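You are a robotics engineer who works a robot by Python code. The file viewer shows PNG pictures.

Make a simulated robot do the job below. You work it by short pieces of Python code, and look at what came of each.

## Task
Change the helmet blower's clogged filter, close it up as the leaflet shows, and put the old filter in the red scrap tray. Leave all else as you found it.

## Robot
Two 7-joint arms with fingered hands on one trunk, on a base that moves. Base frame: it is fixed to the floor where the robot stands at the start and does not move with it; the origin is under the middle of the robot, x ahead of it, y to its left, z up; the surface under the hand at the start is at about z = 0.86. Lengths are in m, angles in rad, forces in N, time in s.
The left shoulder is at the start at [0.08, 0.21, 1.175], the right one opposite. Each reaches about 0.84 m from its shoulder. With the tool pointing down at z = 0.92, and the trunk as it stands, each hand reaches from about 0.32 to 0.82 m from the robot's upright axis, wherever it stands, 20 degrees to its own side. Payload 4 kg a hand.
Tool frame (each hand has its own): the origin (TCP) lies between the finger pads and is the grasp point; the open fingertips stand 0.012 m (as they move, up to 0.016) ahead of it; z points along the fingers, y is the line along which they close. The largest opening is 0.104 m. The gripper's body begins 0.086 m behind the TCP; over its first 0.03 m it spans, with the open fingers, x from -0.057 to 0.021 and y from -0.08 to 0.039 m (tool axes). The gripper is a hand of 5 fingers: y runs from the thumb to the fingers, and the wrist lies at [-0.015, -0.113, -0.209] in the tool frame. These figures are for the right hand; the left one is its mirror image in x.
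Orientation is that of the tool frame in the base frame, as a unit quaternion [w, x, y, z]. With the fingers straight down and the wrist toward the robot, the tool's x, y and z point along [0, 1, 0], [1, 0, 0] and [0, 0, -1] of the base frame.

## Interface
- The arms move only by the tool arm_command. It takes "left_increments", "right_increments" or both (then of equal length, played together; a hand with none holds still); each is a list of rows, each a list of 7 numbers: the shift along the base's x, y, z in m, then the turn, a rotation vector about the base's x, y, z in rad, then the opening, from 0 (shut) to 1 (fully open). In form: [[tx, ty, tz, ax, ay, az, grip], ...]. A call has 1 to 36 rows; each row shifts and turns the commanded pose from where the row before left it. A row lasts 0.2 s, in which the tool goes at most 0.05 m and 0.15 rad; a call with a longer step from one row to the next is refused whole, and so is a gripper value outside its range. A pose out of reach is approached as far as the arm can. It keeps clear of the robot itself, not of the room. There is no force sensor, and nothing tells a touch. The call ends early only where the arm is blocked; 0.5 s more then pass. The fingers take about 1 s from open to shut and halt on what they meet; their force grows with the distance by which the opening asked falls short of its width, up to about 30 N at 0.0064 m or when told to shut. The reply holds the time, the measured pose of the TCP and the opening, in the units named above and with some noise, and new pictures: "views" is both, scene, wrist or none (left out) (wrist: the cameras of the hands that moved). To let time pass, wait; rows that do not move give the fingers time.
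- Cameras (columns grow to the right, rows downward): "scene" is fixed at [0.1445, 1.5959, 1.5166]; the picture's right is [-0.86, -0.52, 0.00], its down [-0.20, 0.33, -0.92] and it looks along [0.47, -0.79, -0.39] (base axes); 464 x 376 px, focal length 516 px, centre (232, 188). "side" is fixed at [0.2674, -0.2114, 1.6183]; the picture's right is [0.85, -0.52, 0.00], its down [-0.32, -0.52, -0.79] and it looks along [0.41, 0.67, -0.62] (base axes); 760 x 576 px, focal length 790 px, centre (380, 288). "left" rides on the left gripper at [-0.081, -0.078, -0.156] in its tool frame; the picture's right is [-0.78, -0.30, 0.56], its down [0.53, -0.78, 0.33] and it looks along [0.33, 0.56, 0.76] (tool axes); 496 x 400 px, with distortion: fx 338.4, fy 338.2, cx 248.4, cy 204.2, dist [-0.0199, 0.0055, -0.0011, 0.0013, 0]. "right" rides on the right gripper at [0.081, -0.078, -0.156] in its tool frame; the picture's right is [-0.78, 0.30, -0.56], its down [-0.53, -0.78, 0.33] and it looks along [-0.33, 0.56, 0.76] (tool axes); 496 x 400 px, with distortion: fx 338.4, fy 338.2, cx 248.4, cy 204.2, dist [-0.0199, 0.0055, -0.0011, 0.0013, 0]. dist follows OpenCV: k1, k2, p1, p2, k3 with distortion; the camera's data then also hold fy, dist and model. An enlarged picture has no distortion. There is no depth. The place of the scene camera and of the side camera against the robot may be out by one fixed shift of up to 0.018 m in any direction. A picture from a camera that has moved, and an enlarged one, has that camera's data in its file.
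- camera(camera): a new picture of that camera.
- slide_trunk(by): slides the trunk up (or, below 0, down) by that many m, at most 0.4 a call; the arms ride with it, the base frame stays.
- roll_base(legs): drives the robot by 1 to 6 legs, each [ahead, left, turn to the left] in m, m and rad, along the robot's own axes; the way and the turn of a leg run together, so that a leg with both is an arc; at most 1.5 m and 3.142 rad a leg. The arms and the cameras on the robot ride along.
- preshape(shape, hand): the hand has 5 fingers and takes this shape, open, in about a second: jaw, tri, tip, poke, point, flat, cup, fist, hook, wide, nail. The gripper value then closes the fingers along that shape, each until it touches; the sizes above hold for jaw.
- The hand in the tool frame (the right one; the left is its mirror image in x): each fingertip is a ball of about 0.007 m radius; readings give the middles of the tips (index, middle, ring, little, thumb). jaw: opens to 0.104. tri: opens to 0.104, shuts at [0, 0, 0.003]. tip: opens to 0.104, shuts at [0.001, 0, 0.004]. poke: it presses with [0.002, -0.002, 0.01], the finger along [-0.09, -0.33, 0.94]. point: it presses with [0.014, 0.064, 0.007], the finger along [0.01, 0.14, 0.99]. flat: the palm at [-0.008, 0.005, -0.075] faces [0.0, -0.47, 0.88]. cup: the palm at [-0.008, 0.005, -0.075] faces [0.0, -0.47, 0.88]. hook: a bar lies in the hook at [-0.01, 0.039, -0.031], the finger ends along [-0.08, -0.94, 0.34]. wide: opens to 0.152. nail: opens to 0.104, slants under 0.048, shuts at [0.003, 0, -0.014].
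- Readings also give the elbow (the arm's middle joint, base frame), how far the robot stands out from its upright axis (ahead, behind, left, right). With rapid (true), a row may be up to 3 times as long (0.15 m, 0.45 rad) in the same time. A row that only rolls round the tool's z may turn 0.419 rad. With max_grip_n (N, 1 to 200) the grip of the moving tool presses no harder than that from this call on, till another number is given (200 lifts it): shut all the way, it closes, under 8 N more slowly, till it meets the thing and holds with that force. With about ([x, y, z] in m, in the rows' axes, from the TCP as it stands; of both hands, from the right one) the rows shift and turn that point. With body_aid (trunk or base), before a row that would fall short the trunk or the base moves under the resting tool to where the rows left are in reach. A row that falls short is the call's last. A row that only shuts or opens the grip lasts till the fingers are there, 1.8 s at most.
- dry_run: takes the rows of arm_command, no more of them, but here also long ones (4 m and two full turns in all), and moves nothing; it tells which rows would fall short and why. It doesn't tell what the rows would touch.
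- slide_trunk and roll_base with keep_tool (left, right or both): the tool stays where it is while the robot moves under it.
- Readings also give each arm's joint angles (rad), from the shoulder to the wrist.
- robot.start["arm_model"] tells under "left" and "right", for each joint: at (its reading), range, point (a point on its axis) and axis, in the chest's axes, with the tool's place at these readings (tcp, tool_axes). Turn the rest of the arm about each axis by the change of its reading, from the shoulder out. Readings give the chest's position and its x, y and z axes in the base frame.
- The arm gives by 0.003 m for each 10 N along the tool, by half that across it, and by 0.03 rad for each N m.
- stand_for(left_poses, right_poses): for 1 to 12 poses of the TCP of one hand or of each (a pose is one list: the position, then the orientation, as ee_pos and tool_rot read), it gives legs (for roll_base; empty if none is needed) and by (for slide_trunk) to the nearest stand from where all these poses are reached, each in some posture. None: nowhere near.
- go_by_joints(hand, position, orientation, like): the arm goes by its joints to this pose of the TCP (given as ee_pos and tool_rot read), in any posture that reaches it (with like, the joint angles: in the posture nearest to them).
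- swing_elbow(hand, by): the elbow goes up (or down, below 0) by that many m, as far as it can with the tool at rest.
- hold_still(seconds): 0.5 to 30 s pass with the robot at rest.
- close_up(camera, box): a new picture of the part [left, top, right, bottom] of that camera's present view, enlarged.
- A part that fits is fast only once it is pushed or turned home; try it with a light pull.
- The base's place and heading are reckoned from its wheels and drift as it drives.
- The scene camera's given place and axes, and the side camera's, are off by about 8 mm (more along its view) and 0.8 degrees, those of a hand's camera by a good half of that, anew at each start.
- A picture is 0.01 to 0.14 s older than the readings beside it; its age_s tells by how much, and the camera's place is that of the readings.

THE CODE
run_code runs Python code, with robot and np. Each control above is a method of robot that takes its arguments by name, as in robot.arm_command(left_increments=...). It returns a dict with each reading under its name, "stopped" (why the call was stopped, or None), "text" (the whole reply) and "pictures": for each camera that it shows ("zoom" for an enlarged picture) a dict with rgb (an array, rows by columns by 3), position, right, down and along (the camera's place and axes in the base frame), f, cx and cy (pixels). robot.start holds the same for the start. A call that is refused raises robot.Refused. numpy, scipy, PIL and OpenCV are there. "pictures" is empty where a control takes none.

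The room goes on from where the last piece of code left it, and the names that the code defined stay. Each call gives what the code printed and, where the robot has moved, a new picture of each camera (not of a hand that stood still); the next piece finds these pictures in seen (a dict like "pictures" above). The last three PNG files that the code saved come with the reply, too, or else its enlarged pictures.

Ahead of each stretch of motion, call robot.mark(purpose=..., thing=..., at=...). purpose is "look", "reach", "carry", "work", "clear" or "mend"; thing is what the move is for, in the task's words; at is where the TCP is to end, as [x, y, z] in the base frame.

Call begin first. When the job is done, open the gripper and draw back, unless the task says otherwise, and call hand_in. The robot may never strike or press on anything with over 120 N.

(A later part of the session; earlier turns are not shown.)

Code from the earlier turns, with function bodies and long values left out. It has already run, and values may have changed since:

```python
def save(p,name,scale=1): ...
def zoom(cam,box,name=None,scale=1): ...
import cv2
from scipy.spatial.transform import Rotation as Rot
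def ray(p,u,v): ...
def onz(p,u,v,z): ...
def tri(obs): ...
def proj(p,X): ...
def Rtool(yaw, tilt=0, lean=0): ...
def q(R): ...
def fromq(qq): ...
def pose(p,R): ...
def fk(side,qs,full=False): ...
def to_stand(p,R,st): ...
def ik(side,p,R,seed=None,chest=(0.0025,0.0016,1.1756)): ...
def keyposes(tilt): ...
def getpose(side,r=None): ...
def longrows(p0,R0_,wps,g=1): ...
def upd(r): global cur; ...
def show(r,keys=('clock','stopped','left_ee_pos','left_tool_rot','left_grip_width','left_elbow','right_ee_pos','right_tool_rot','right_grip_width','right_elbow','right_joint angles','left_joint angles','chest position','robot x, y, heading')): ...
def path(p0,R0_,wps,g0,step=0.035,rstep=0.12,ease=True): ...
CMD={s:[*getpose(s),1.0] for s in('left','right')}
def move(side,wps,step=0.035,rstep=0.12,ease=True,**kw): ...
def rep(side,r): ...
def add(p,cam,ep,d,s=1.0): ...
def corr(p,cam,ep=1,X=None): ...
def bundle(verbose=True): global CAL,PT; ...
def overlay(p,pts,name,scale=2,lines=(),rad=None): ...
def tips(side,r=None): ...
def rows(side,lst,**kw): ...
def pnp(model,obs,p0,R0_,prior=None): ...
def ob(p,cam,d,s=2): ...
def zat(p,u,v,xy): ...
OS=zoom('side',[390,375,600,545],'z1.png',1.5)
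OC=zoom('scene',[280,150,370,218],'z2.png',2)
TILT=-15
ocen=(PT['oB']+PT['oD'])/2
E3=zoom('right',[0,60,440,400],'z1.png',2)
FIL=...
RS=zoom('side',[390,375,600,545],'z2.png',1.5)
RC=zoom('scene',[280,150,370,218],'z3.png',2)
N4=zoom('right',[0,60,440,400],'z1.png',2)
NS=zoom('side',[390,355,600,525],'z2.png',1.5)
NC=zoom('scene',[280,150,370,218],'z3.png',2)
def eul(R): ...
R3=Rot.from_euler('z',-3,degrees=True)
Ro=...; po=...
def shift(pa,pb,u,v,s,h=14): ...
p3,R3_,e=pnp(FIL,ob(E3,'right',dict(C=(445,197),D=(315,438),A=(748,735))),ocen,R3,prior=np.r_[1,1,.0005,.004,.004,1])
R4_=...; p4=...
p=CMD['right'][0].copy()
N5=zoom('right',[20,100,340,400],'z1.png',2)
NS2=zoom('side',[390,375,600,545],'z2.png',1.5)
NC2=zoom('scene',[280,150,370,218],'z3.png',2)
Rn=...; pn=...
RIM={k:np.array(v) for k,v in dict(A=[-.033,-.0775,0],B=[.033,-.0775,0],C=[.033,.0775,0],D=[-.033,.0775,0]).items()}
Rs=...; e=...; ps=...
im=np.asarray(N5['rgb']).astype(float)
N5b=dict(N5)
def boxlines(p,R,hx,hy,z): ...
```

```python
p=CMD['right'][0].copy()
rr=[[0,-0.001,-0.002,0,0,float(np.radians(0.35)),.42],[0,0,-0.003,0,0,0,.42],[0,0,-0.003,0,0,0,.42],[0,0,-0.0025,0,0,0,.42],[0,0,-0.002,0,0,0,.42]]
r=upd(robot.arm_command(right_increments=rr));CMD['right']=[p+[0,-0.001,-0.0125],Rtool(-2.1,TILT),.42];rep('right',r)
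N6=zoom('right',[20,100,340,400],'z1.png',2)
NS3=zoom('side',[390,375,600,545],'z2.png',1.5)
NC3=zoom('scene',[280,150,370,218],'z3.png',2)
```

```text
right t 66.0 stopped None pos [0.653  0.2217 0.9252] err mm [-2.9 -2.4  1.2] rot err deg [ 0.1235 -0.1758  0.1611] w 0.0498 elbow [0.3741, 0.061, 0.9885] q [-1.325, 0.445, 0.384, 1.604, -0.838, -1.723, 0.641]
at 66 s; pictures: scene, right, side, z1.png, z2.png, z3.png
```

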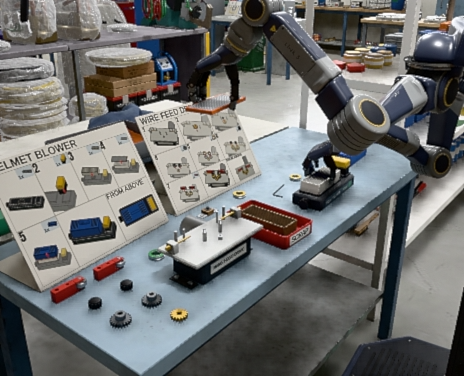

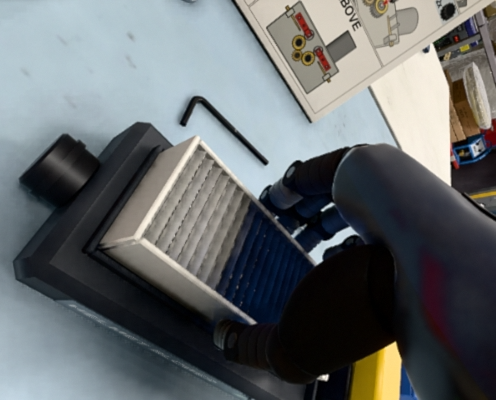

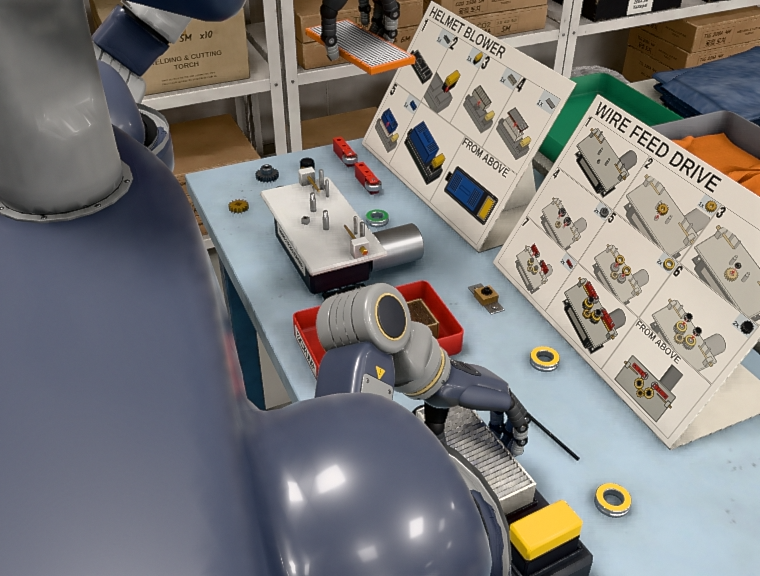

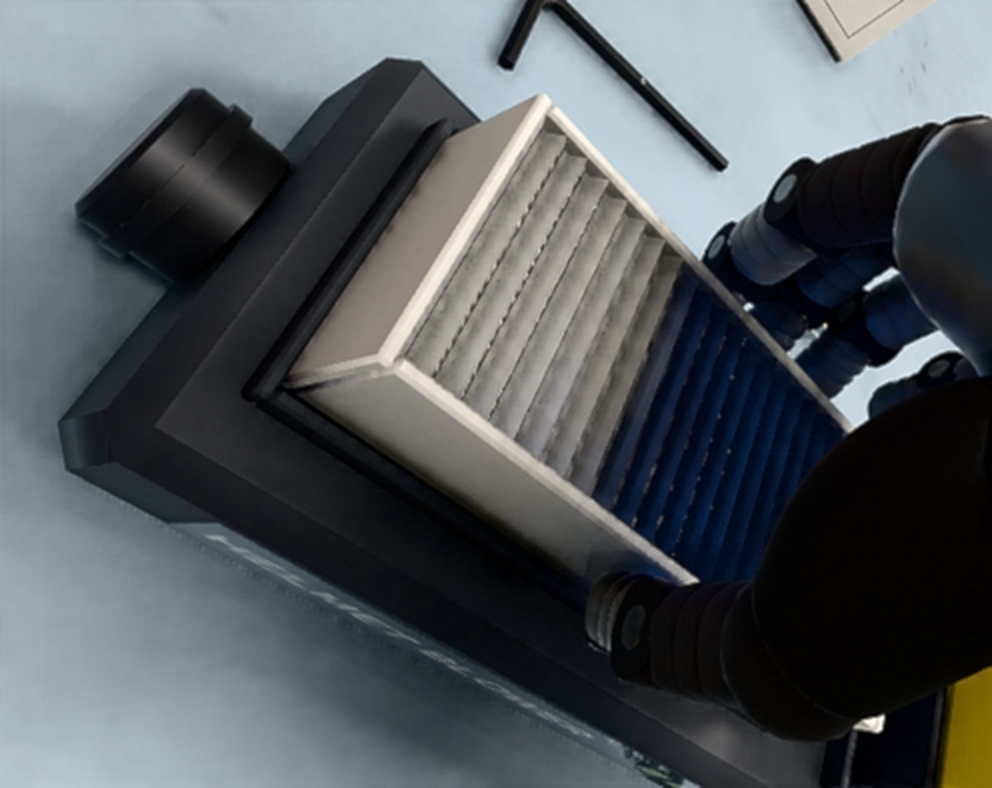

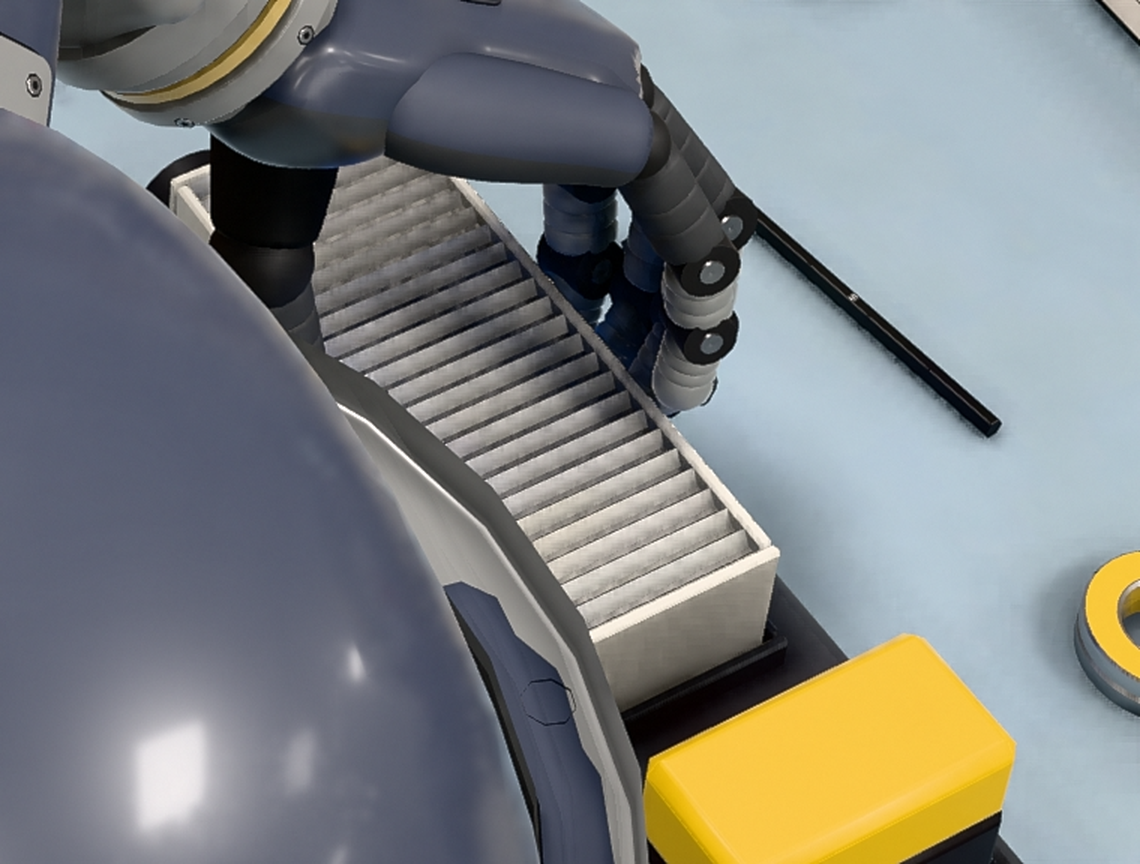

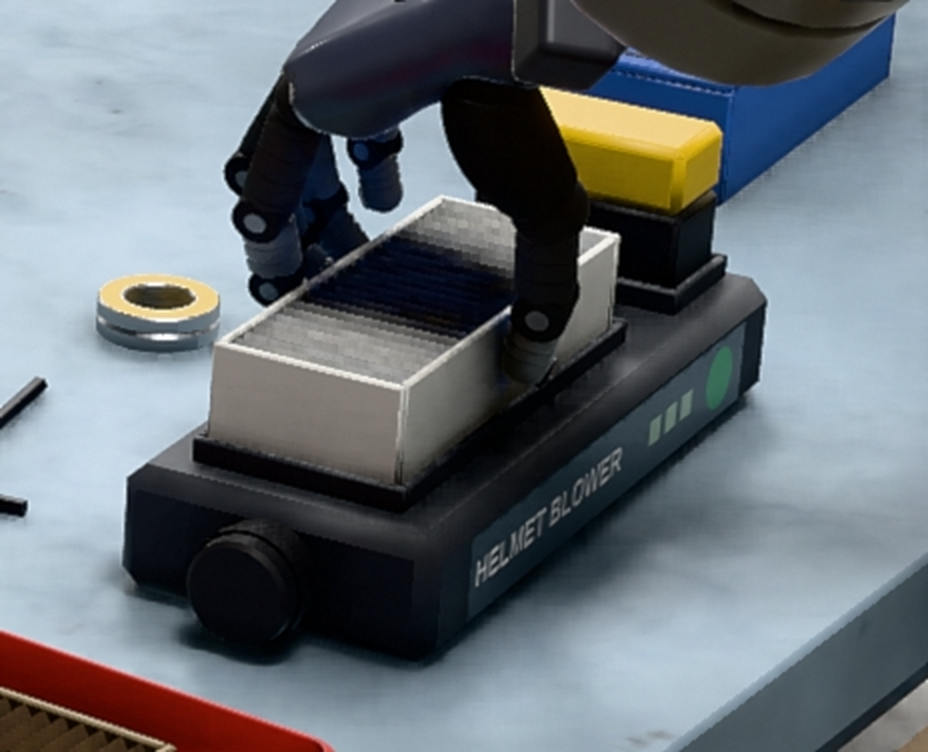

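```python
robot.mark(purpose='work',thing="new filter",at=[0.654,0.222,0.921])
r=rows('right',[(0,0,-0.002,.42),(0,0,-0.002,.42),(0,0,-0.0015,.42),(0,0,0,.42)])
print(r['right_fingertips'])
N7=zoom('right',[20,100,340,400],'z1.png',2)
NS4=zoom('side',[390,375,600,545],'z2.png',1.5)
NC4=zoom('scene',[280,150,370,218],'z3.png',2)
for nm,(u,v) in dict(B=(442,200),A=(612,238),D=(402,388),C=(222,346),H=(495,560)).items(): print(nm,shift(NC3,NC4,u,v,2,7))
```

```text
right t 66.8 stopped None pos [0.6538 0.2214 0.9236] err mm [-2.1 -2.7  5.1] rot err deg [ 0.3736 -0.2501  0.2528] w 0.0498 elbow [0.3721, 0.0598, 0.9879] q [-1.323, 0.442, 0.384, 1.6, -0.836, -1.714, 0.648]
[[0.006, 0.035, 0.0044], [-0.0103, 0.0356, 0.004], [-0.027, 0.0355, 0.0006], [-0.0416, 0.0313, -0.0118], [-0.0005, -0.0331, 0.0027]]
B (-0.5, 0.25, 0.97)
A (-0.5, 0.0, 0.99)
D (-0.25, 1.75, 0.96)
C (-0.5, 2.0, 0.95)
H (0.0, 0.0, 1.0)
at 67 s; pictures: scene, side, z1.png, z2.png, z3.png
```

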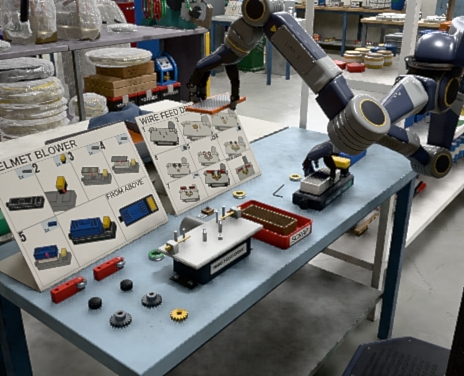

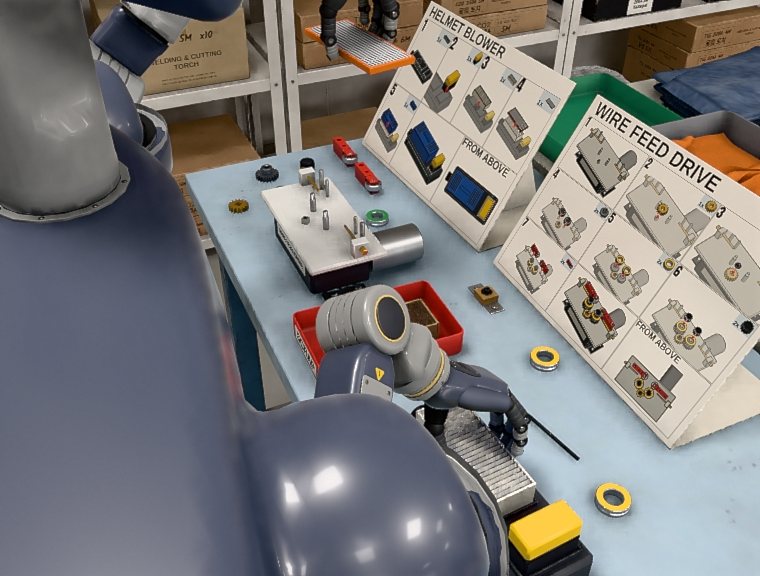

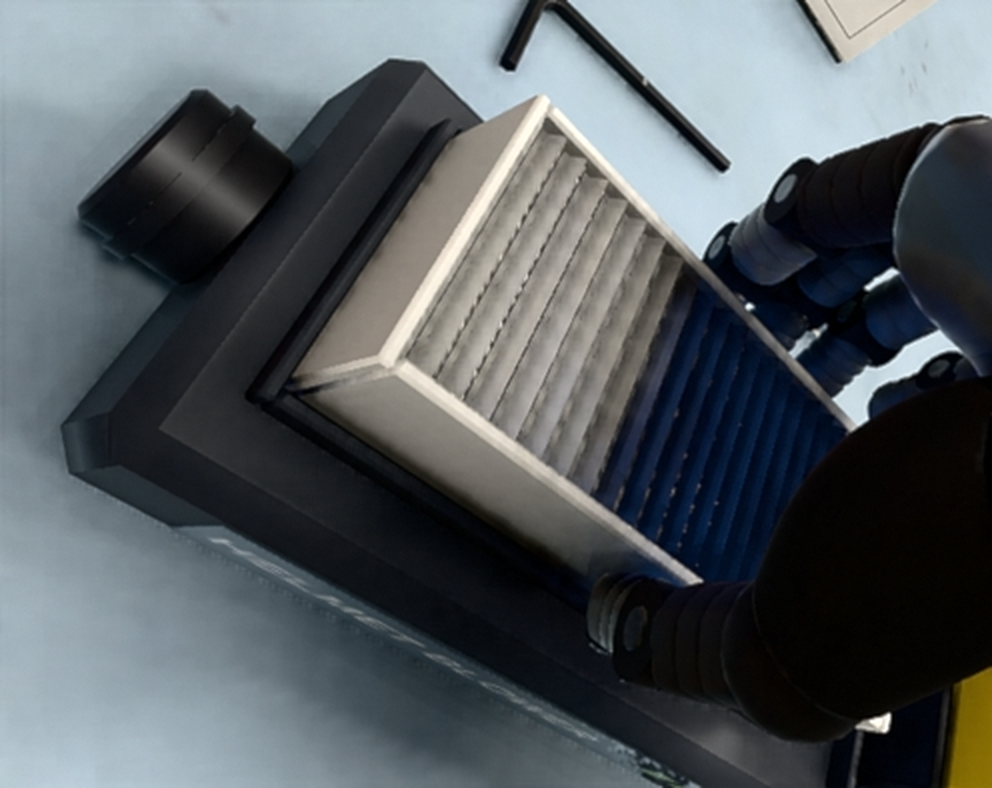

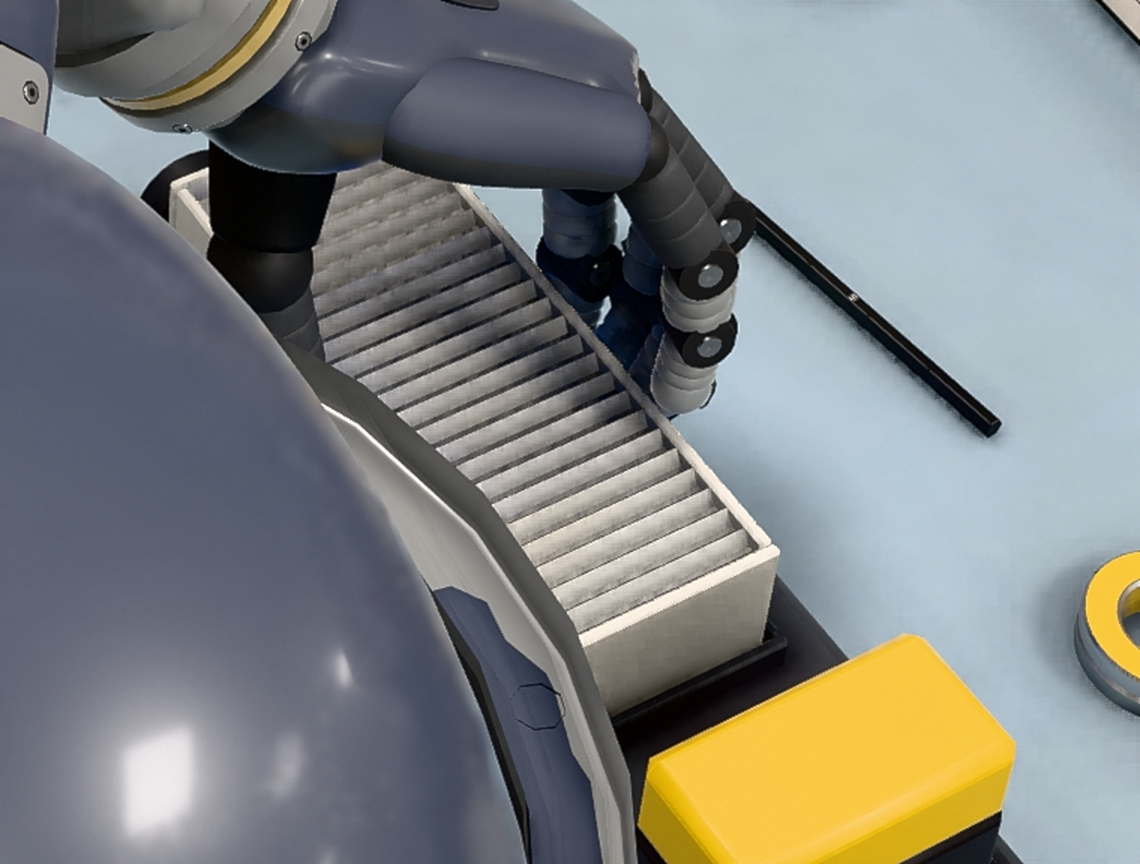

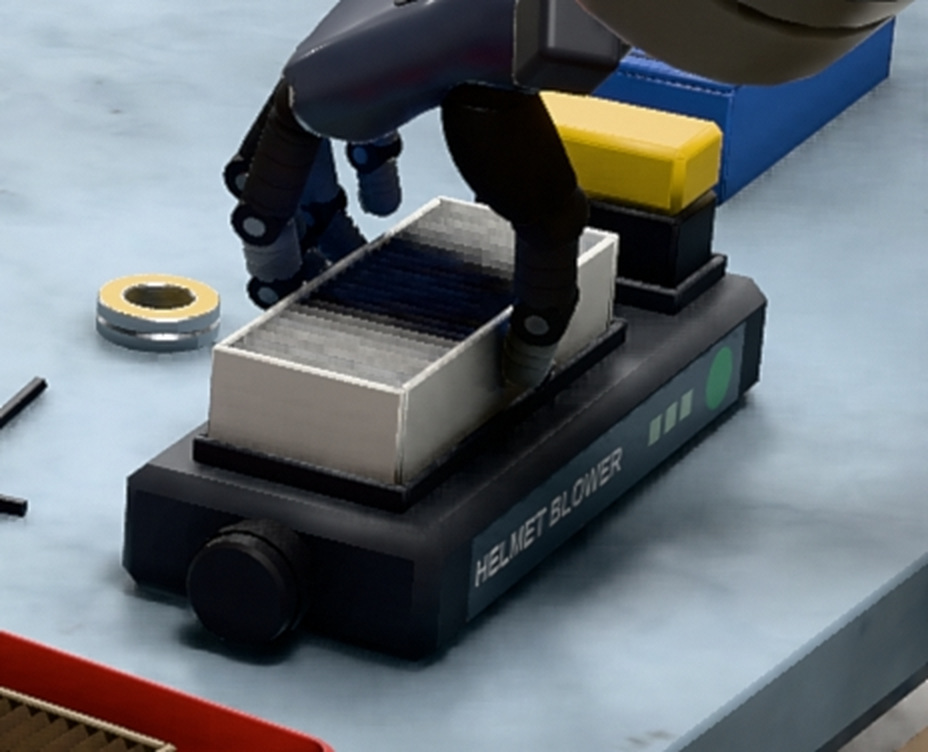

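```python
robot.mark(purpose='work',thing="new filter (light pull)",at=[0.654,0.222,0.929])
r=rows('right',[(0,0,0.002,.42),(0,0,0.0015,.42),(0,0,0,.42),(0,0,0,.42),(0,0,0.002,.42),(0,0,0.002,.42),(0,0,0.002,.42)],max_grip_n=2)
print(r['right_fingertips'])
N8=zoom('right',[20,100,340,400],'z1.png',2)
NS5=zoom('side',[390,375,600,545],'z2.png',1.5)
NC5=zoom('scene',[280,150,370,218],'z3.png',2)
for nm,(u,v) in dict(B=(442,200),A=(612,238),D=(402,388),C=(222,346),H=(495,560)).items(): print(nm,shift(NC4,NC5,u,v,2,7))
```

```text
right t 68.7 stopped None pos [0.6538 0.2218 0.9289] err mm [-2.1 -2.3  0.9] rot err deg [ 0.2057 -0.0758  0.311 ] w 0.0567 elbow [0.3692, 0.0631, 0.9866] q [-1.349, 0.457, 0.417, 1.611, -0.855, -1.721, 0.625]
[[0.0065, 0.036, 0.004], [-0.0103, 0.0356, 0.004], [-0.0282, 0.0366, -0.0002], [-0.0416, 0.0313, -0.0118], [0.0, -0.0366, 0.0028]]
B (1.75, -4.0, 0.95)
A (2.0, -4.0, 1.0)
D (3.0, -8.75, 0.96)
C (2.75, -8.75, 0.91)
H (0.0, 0.0, 1.0)
at 69 s; pictures: scene, right, side, z1.png, z2.png, z3.png
```

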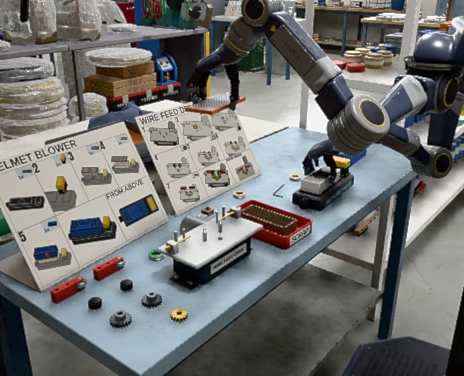

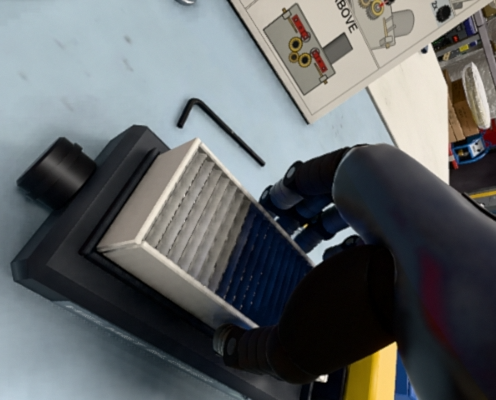

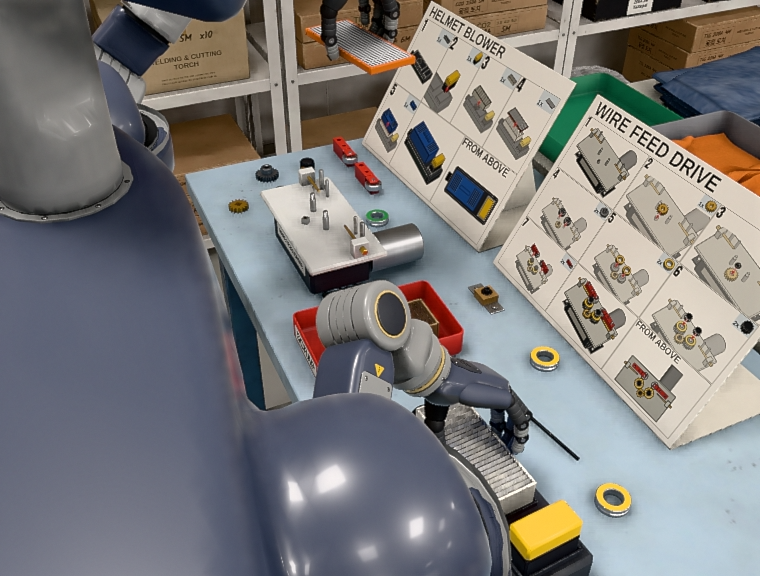

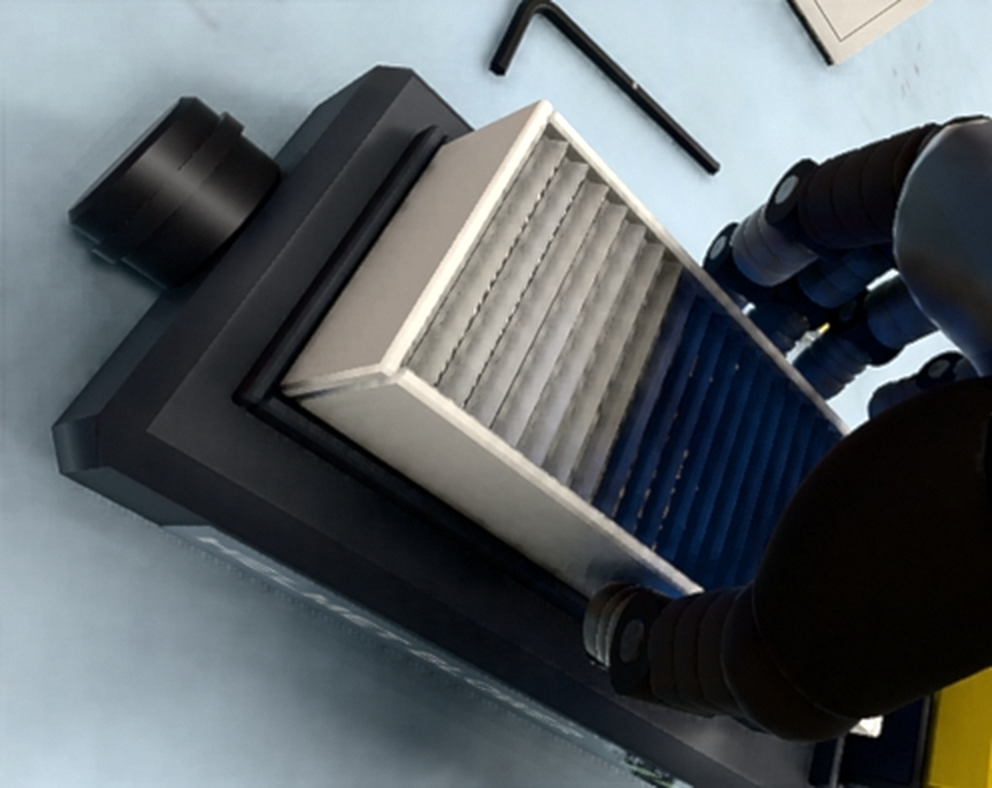

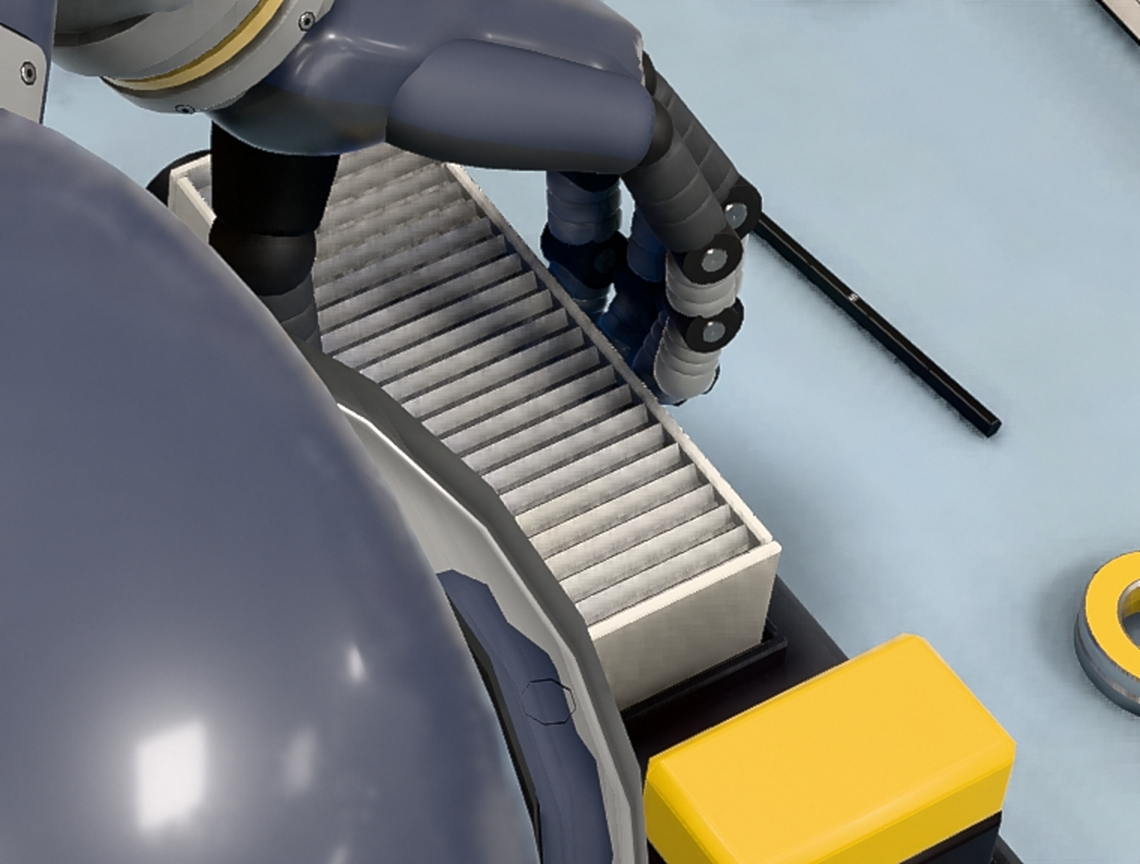

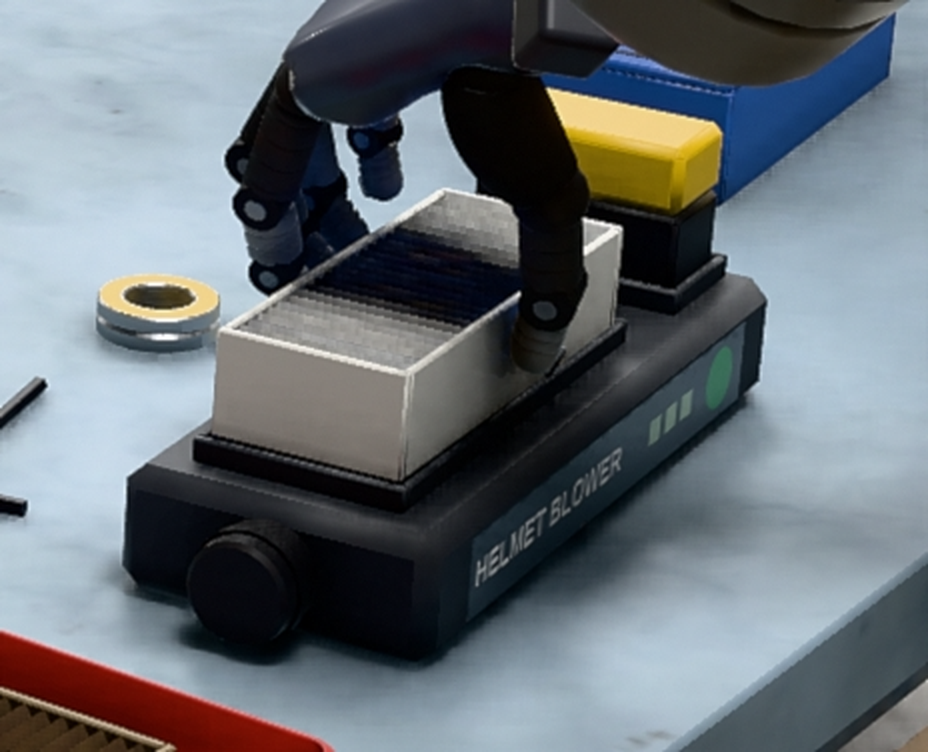

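```python
robot.mark(purpose='work',thing="new filter",at=[0.654,0.222,0.939])
r=rows('right',[(0,0,0,.42),(0,0,0,.42),(0,0,0.004,.42),(0,0,0.004,.42),(0,0,0.003,.42)],max_grip_n=30)
print(r['right_fingertips'])
N9=zoom('right',[20,100,340,400],'z1.png',2)
NS6=zoom('side',[390,375,600,545],'z2.png',1.5)
NC6=zoom('scene',[280,150,370,218],'z3.png',2)
for nm,(u,v) in dict(B=(443,165),A=(614,203),D=(403,350),C=(222,309),H=(495,560)).items(): print(nm,shift(NC2,NC6,u,v,2,7))
```

```text
right t 70.2 stopped None pos [0.6557 0.222  0.9401] err mm [-0.2 -2.1  1.1] rot err deg [ 0.2053 -0.097   0.1504] w 0.0489 elbow [0.3709, 0.07, 0.9893] q [-1.342, 0.476, 0.412, 1.625, -0.864, -1.744, 0.6]
[[0.0065, 0.036, 0.004], [-0.0115, 0.0351, 0.0043], [-0.0273, 0.035, -0.0001], [-0.0416, 0.0313, -0.0118], [0.0013, -0.0322, 0.0027]]
B (2.0, -2.5, 0.97)
A (1.25, -1.75, 0.98)
D (-2.5, -6.0, 0.95)
C (-0.25, -6.5, 0.83)
H (0.0, 0.0, 1.0)
at 70 s; pictures: scene, right, side, z1.png, z2.png, z3.png
```

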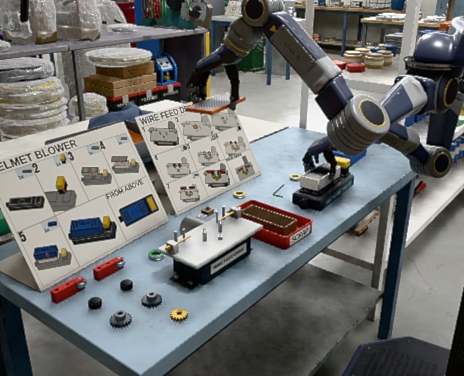

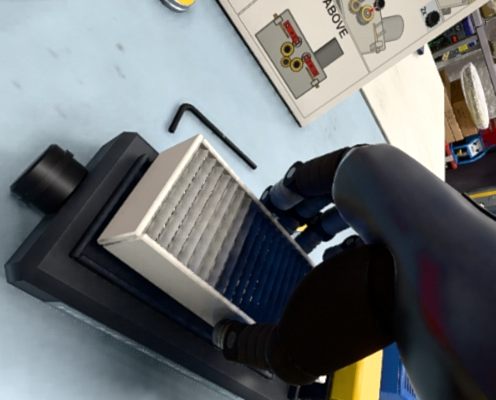

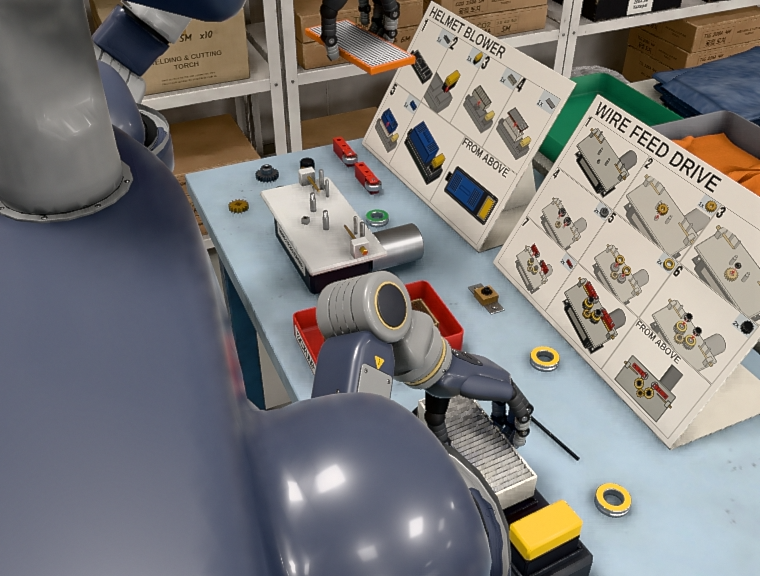

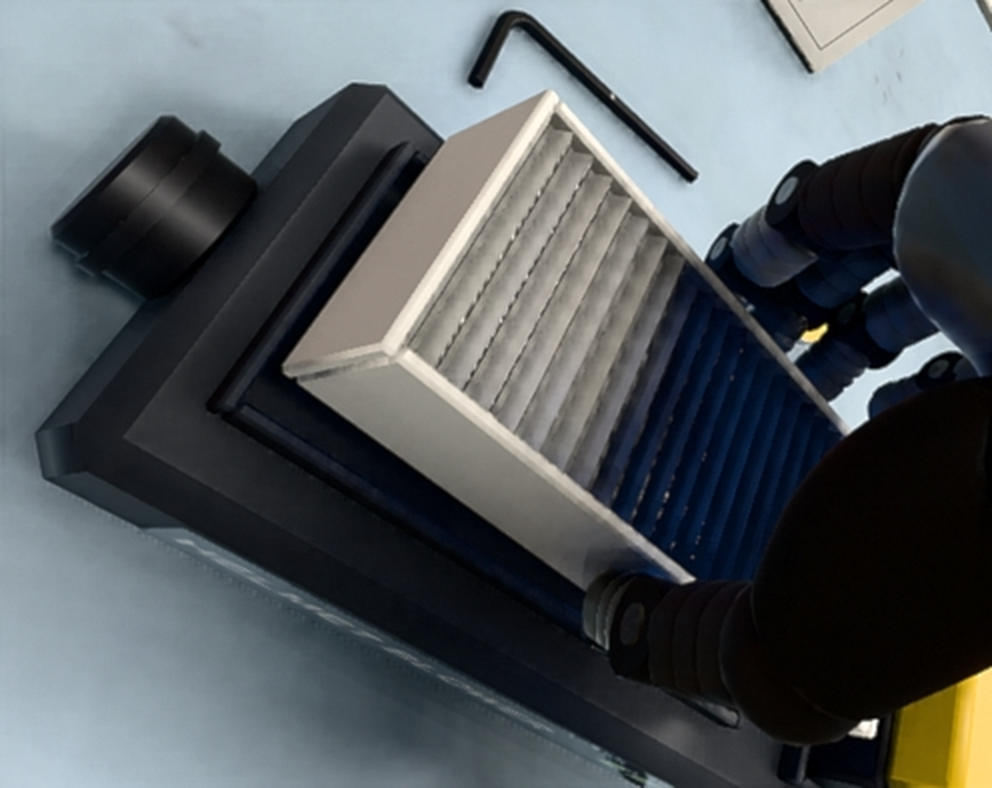

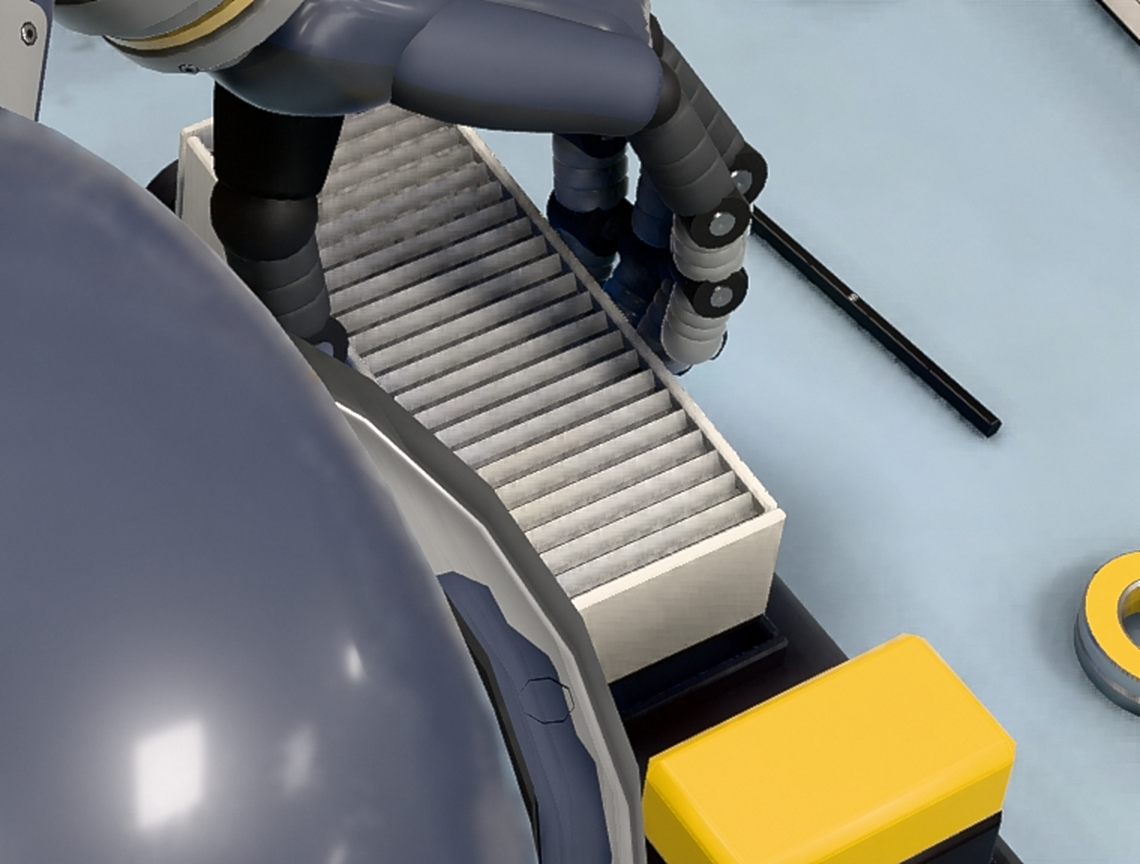

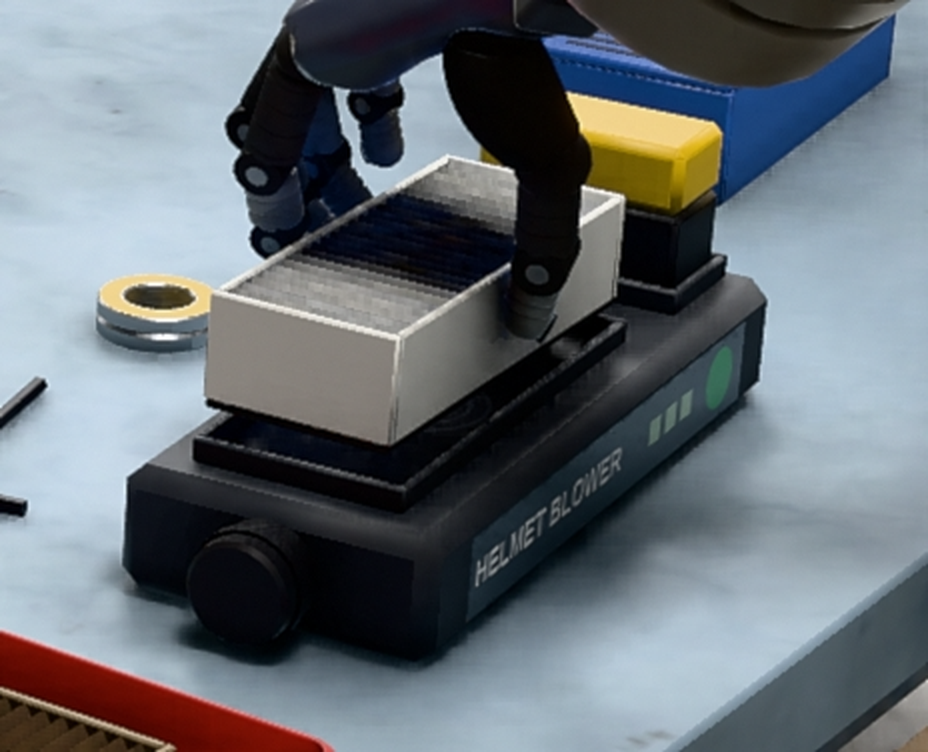

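```python
pn,Rn,e=pnp(FIL,ob(NS6,'side',dict(D=(180,131),B=(786,513)),1.5)+ob(NC6,'scene',dict(B=(448,155),A=(624,196),D=(398,338),C=(210,292))),ocen,R3,prior=np.r_[1,1,1,.05,.05,1]);print('new',pn,eul(Rn),e)
p4,R4_,e=pnp(FIL,ob(N9,'right',dict(C=(552,89),D=(386,352),A=(873,738),Db=(281,370))),pn,R3,prior=np.r_[1,1,.002,.05,.05,1]);print('hand cam',p4,eul(R4_),e)
p4,R4_,e=pnp(FIL,ob(N5,'right',dict(C=(542,95),D=(383,362),A=(884,730),Db=(279,384))),pn-[0,0,.002],R3,prior=np.r_[1,1,.002,.05,.05,1]);print('hand cam before',p4,eul(R4_),e)
p5,R5_,e=pnp(FIL,ob(NS4,'side',dict(D=(170,183),B=(779,549)),1.5)+ob(NC4,'scene',dict(B=(441,196),A=(619,234),D=(401,391),C=(213,347))),ocen,R3,prior=np.r_[1,1,1,.05,.05,1]);print('pressed',p5,eul(R5_),e)
```

```text
new [0.656  0.2203 0.9507] [ 1.0154 -0.3411 -4.4768] 1.1896463622644546
hand cam [0.6561 0.2206 0.9505] [ 1.0761 -0.9535 -4.4239] 1.1687213014077429
hand cam before [0.6561 0.2212 0.9477] [ 0.0176 -0.1924 -3.6439] 0.953655492009517
pressed [0.6554 0.2205 0.9363] [-0.1479  0.2102 -3.3087] 1.2408202621905957
at 70 s; pictures: none, as the robot has not moved
```

```python
p=CMD['right'][0].copy();w=np.radians([-1.0,0.4,1.45])
rr=[[0,0,-0.001,*(w/2),.42],[0,0,-0.0015,*(w/2),.42],[0,0,-0.002,0,0,0,.42],[0,0,-0.003,0,0,0,.42],[0,0,-0.003,0,0,0,.42],[0,0,-0.0025,0,0,0,.42],[0,0,-0.002,0,0,0,.42]]
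rr=[[float(a) for a in x] for x in rr]
r=upd(robot.arm_command(right_increments=rr));CMD['right']=[p+[0,0,-0.015],Rot.from_rotvec(w)*CMD['right'][1],.42];rep('right',r)
NC7=zoom('scene',[280,150,370,218],'z3.png',2)
for nm,(u,v) in dict(B=(442,200),A=(612,238),D=(402,388),C=(222,346),H=(495,560)).items(): print(nm,shift(NC4,NC7,u,v,2,7))
```

```text
right t 72.0 stopped None pos [0.6543 0.221  0.9253] err mm [-1.6 -3.1  1.3] rot err deg [-0.0012 -0.0538  0.0354] w 0.0488 elbow [0.3717, 0.0641, 0.9866] q [-1.342, 0.452, 0.408, 1.597, -0.852, -1.716, 0.607]
B (-0.25, -0.5, 0.97)
A (0.0, -0.75, 1.0)
D (2.0, -0.25, 0.96)
C (1.5, 0.0, 0.97)
H (0.0, 0.0, 1.0)
at 72 s; pictures: scene, right, side, z3.png
```

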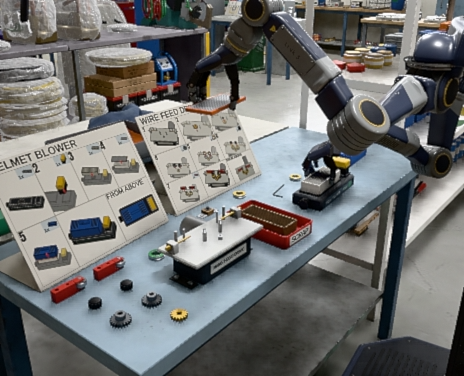

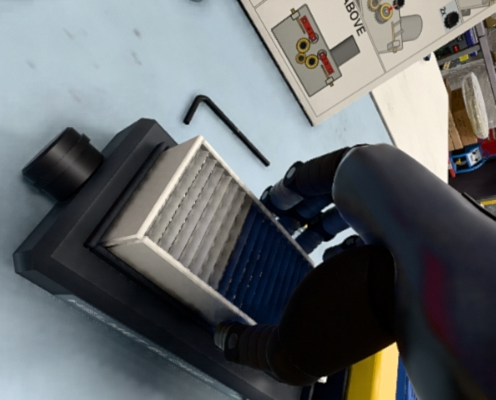

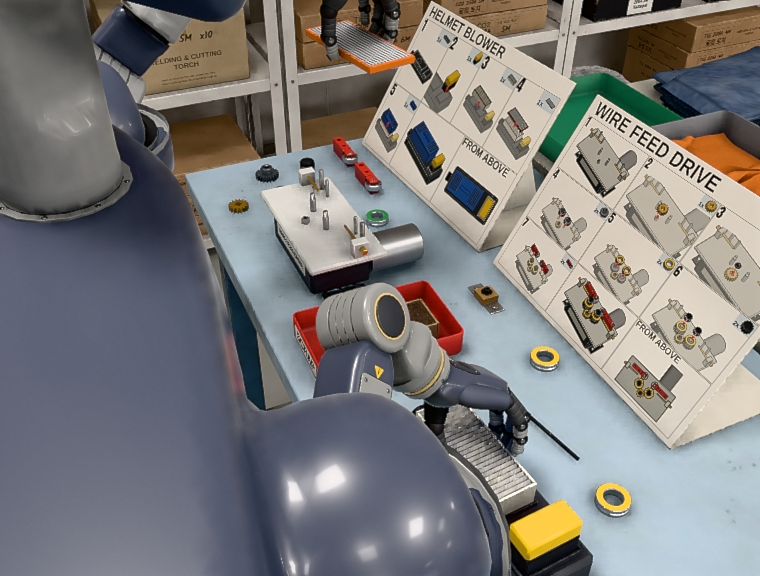

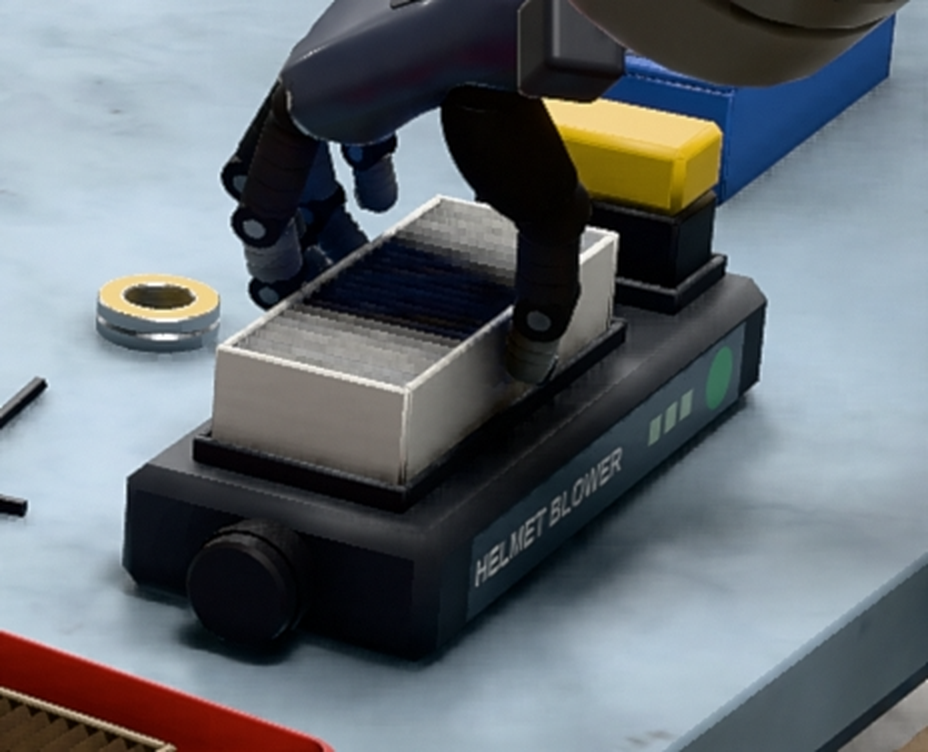

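```python
robot.mark(purpose='work',thing="new filter",at=[0.654,0.221,0.921])
r=rows('right',[(0,0,-0.003,.42),(0,0,-0.003,.42),(0,0,-0.003,.42),(0,0,-0.002,.42),(0,0,0,.42)])
print(r['right_fingertips'],tips('right')[:,2])
NC8=zoom('scene',[280,150,370,218],'z3.png',2)
N10=zoom('right',[20,100,340,400],'z1.png',2)
for nm,(u,v) in dict(B=(442,200),A=(612,238),D=(402,388),C=(222,346),H=(495,560)).items(): print(nm,shift(NC7,NC8,u,v,2,7))
```

```text
right t 73.3 stopped None pos [0.6552 0.2226 0.9233] err mm [-0.7 -1.5 10.3] rot err deg [ 0.2352 -0.6618 -0.2075] w 0.0493 elbow [0.3724, 0.0605, 0.9826] q [-1.34, 0.45, 0.407, 1.588, -0.853, -1.705, 0.621]
[[0.0051, 0.0349, 0.0038], [-0.0114, 0.0352, 0.0025], [-0.0273, 0.035, -0.0001], [-0.0416, 0.0313, -0.0118], [-0.0012, -0.0347, 0.0025]] [0.9184 0.9242 0.931  0.9461 0.921 ]
B (-0.25, 0.25, 0.99)
A (0.0, 0.25, 0.99)
D (-0.25, 0.25, 0.98)
C (-0.25, 0.25, 0.99)
H (0.0, 0.0, 1.0)
at 73 s; pictures: scene, side, z3.png, z1.png
```

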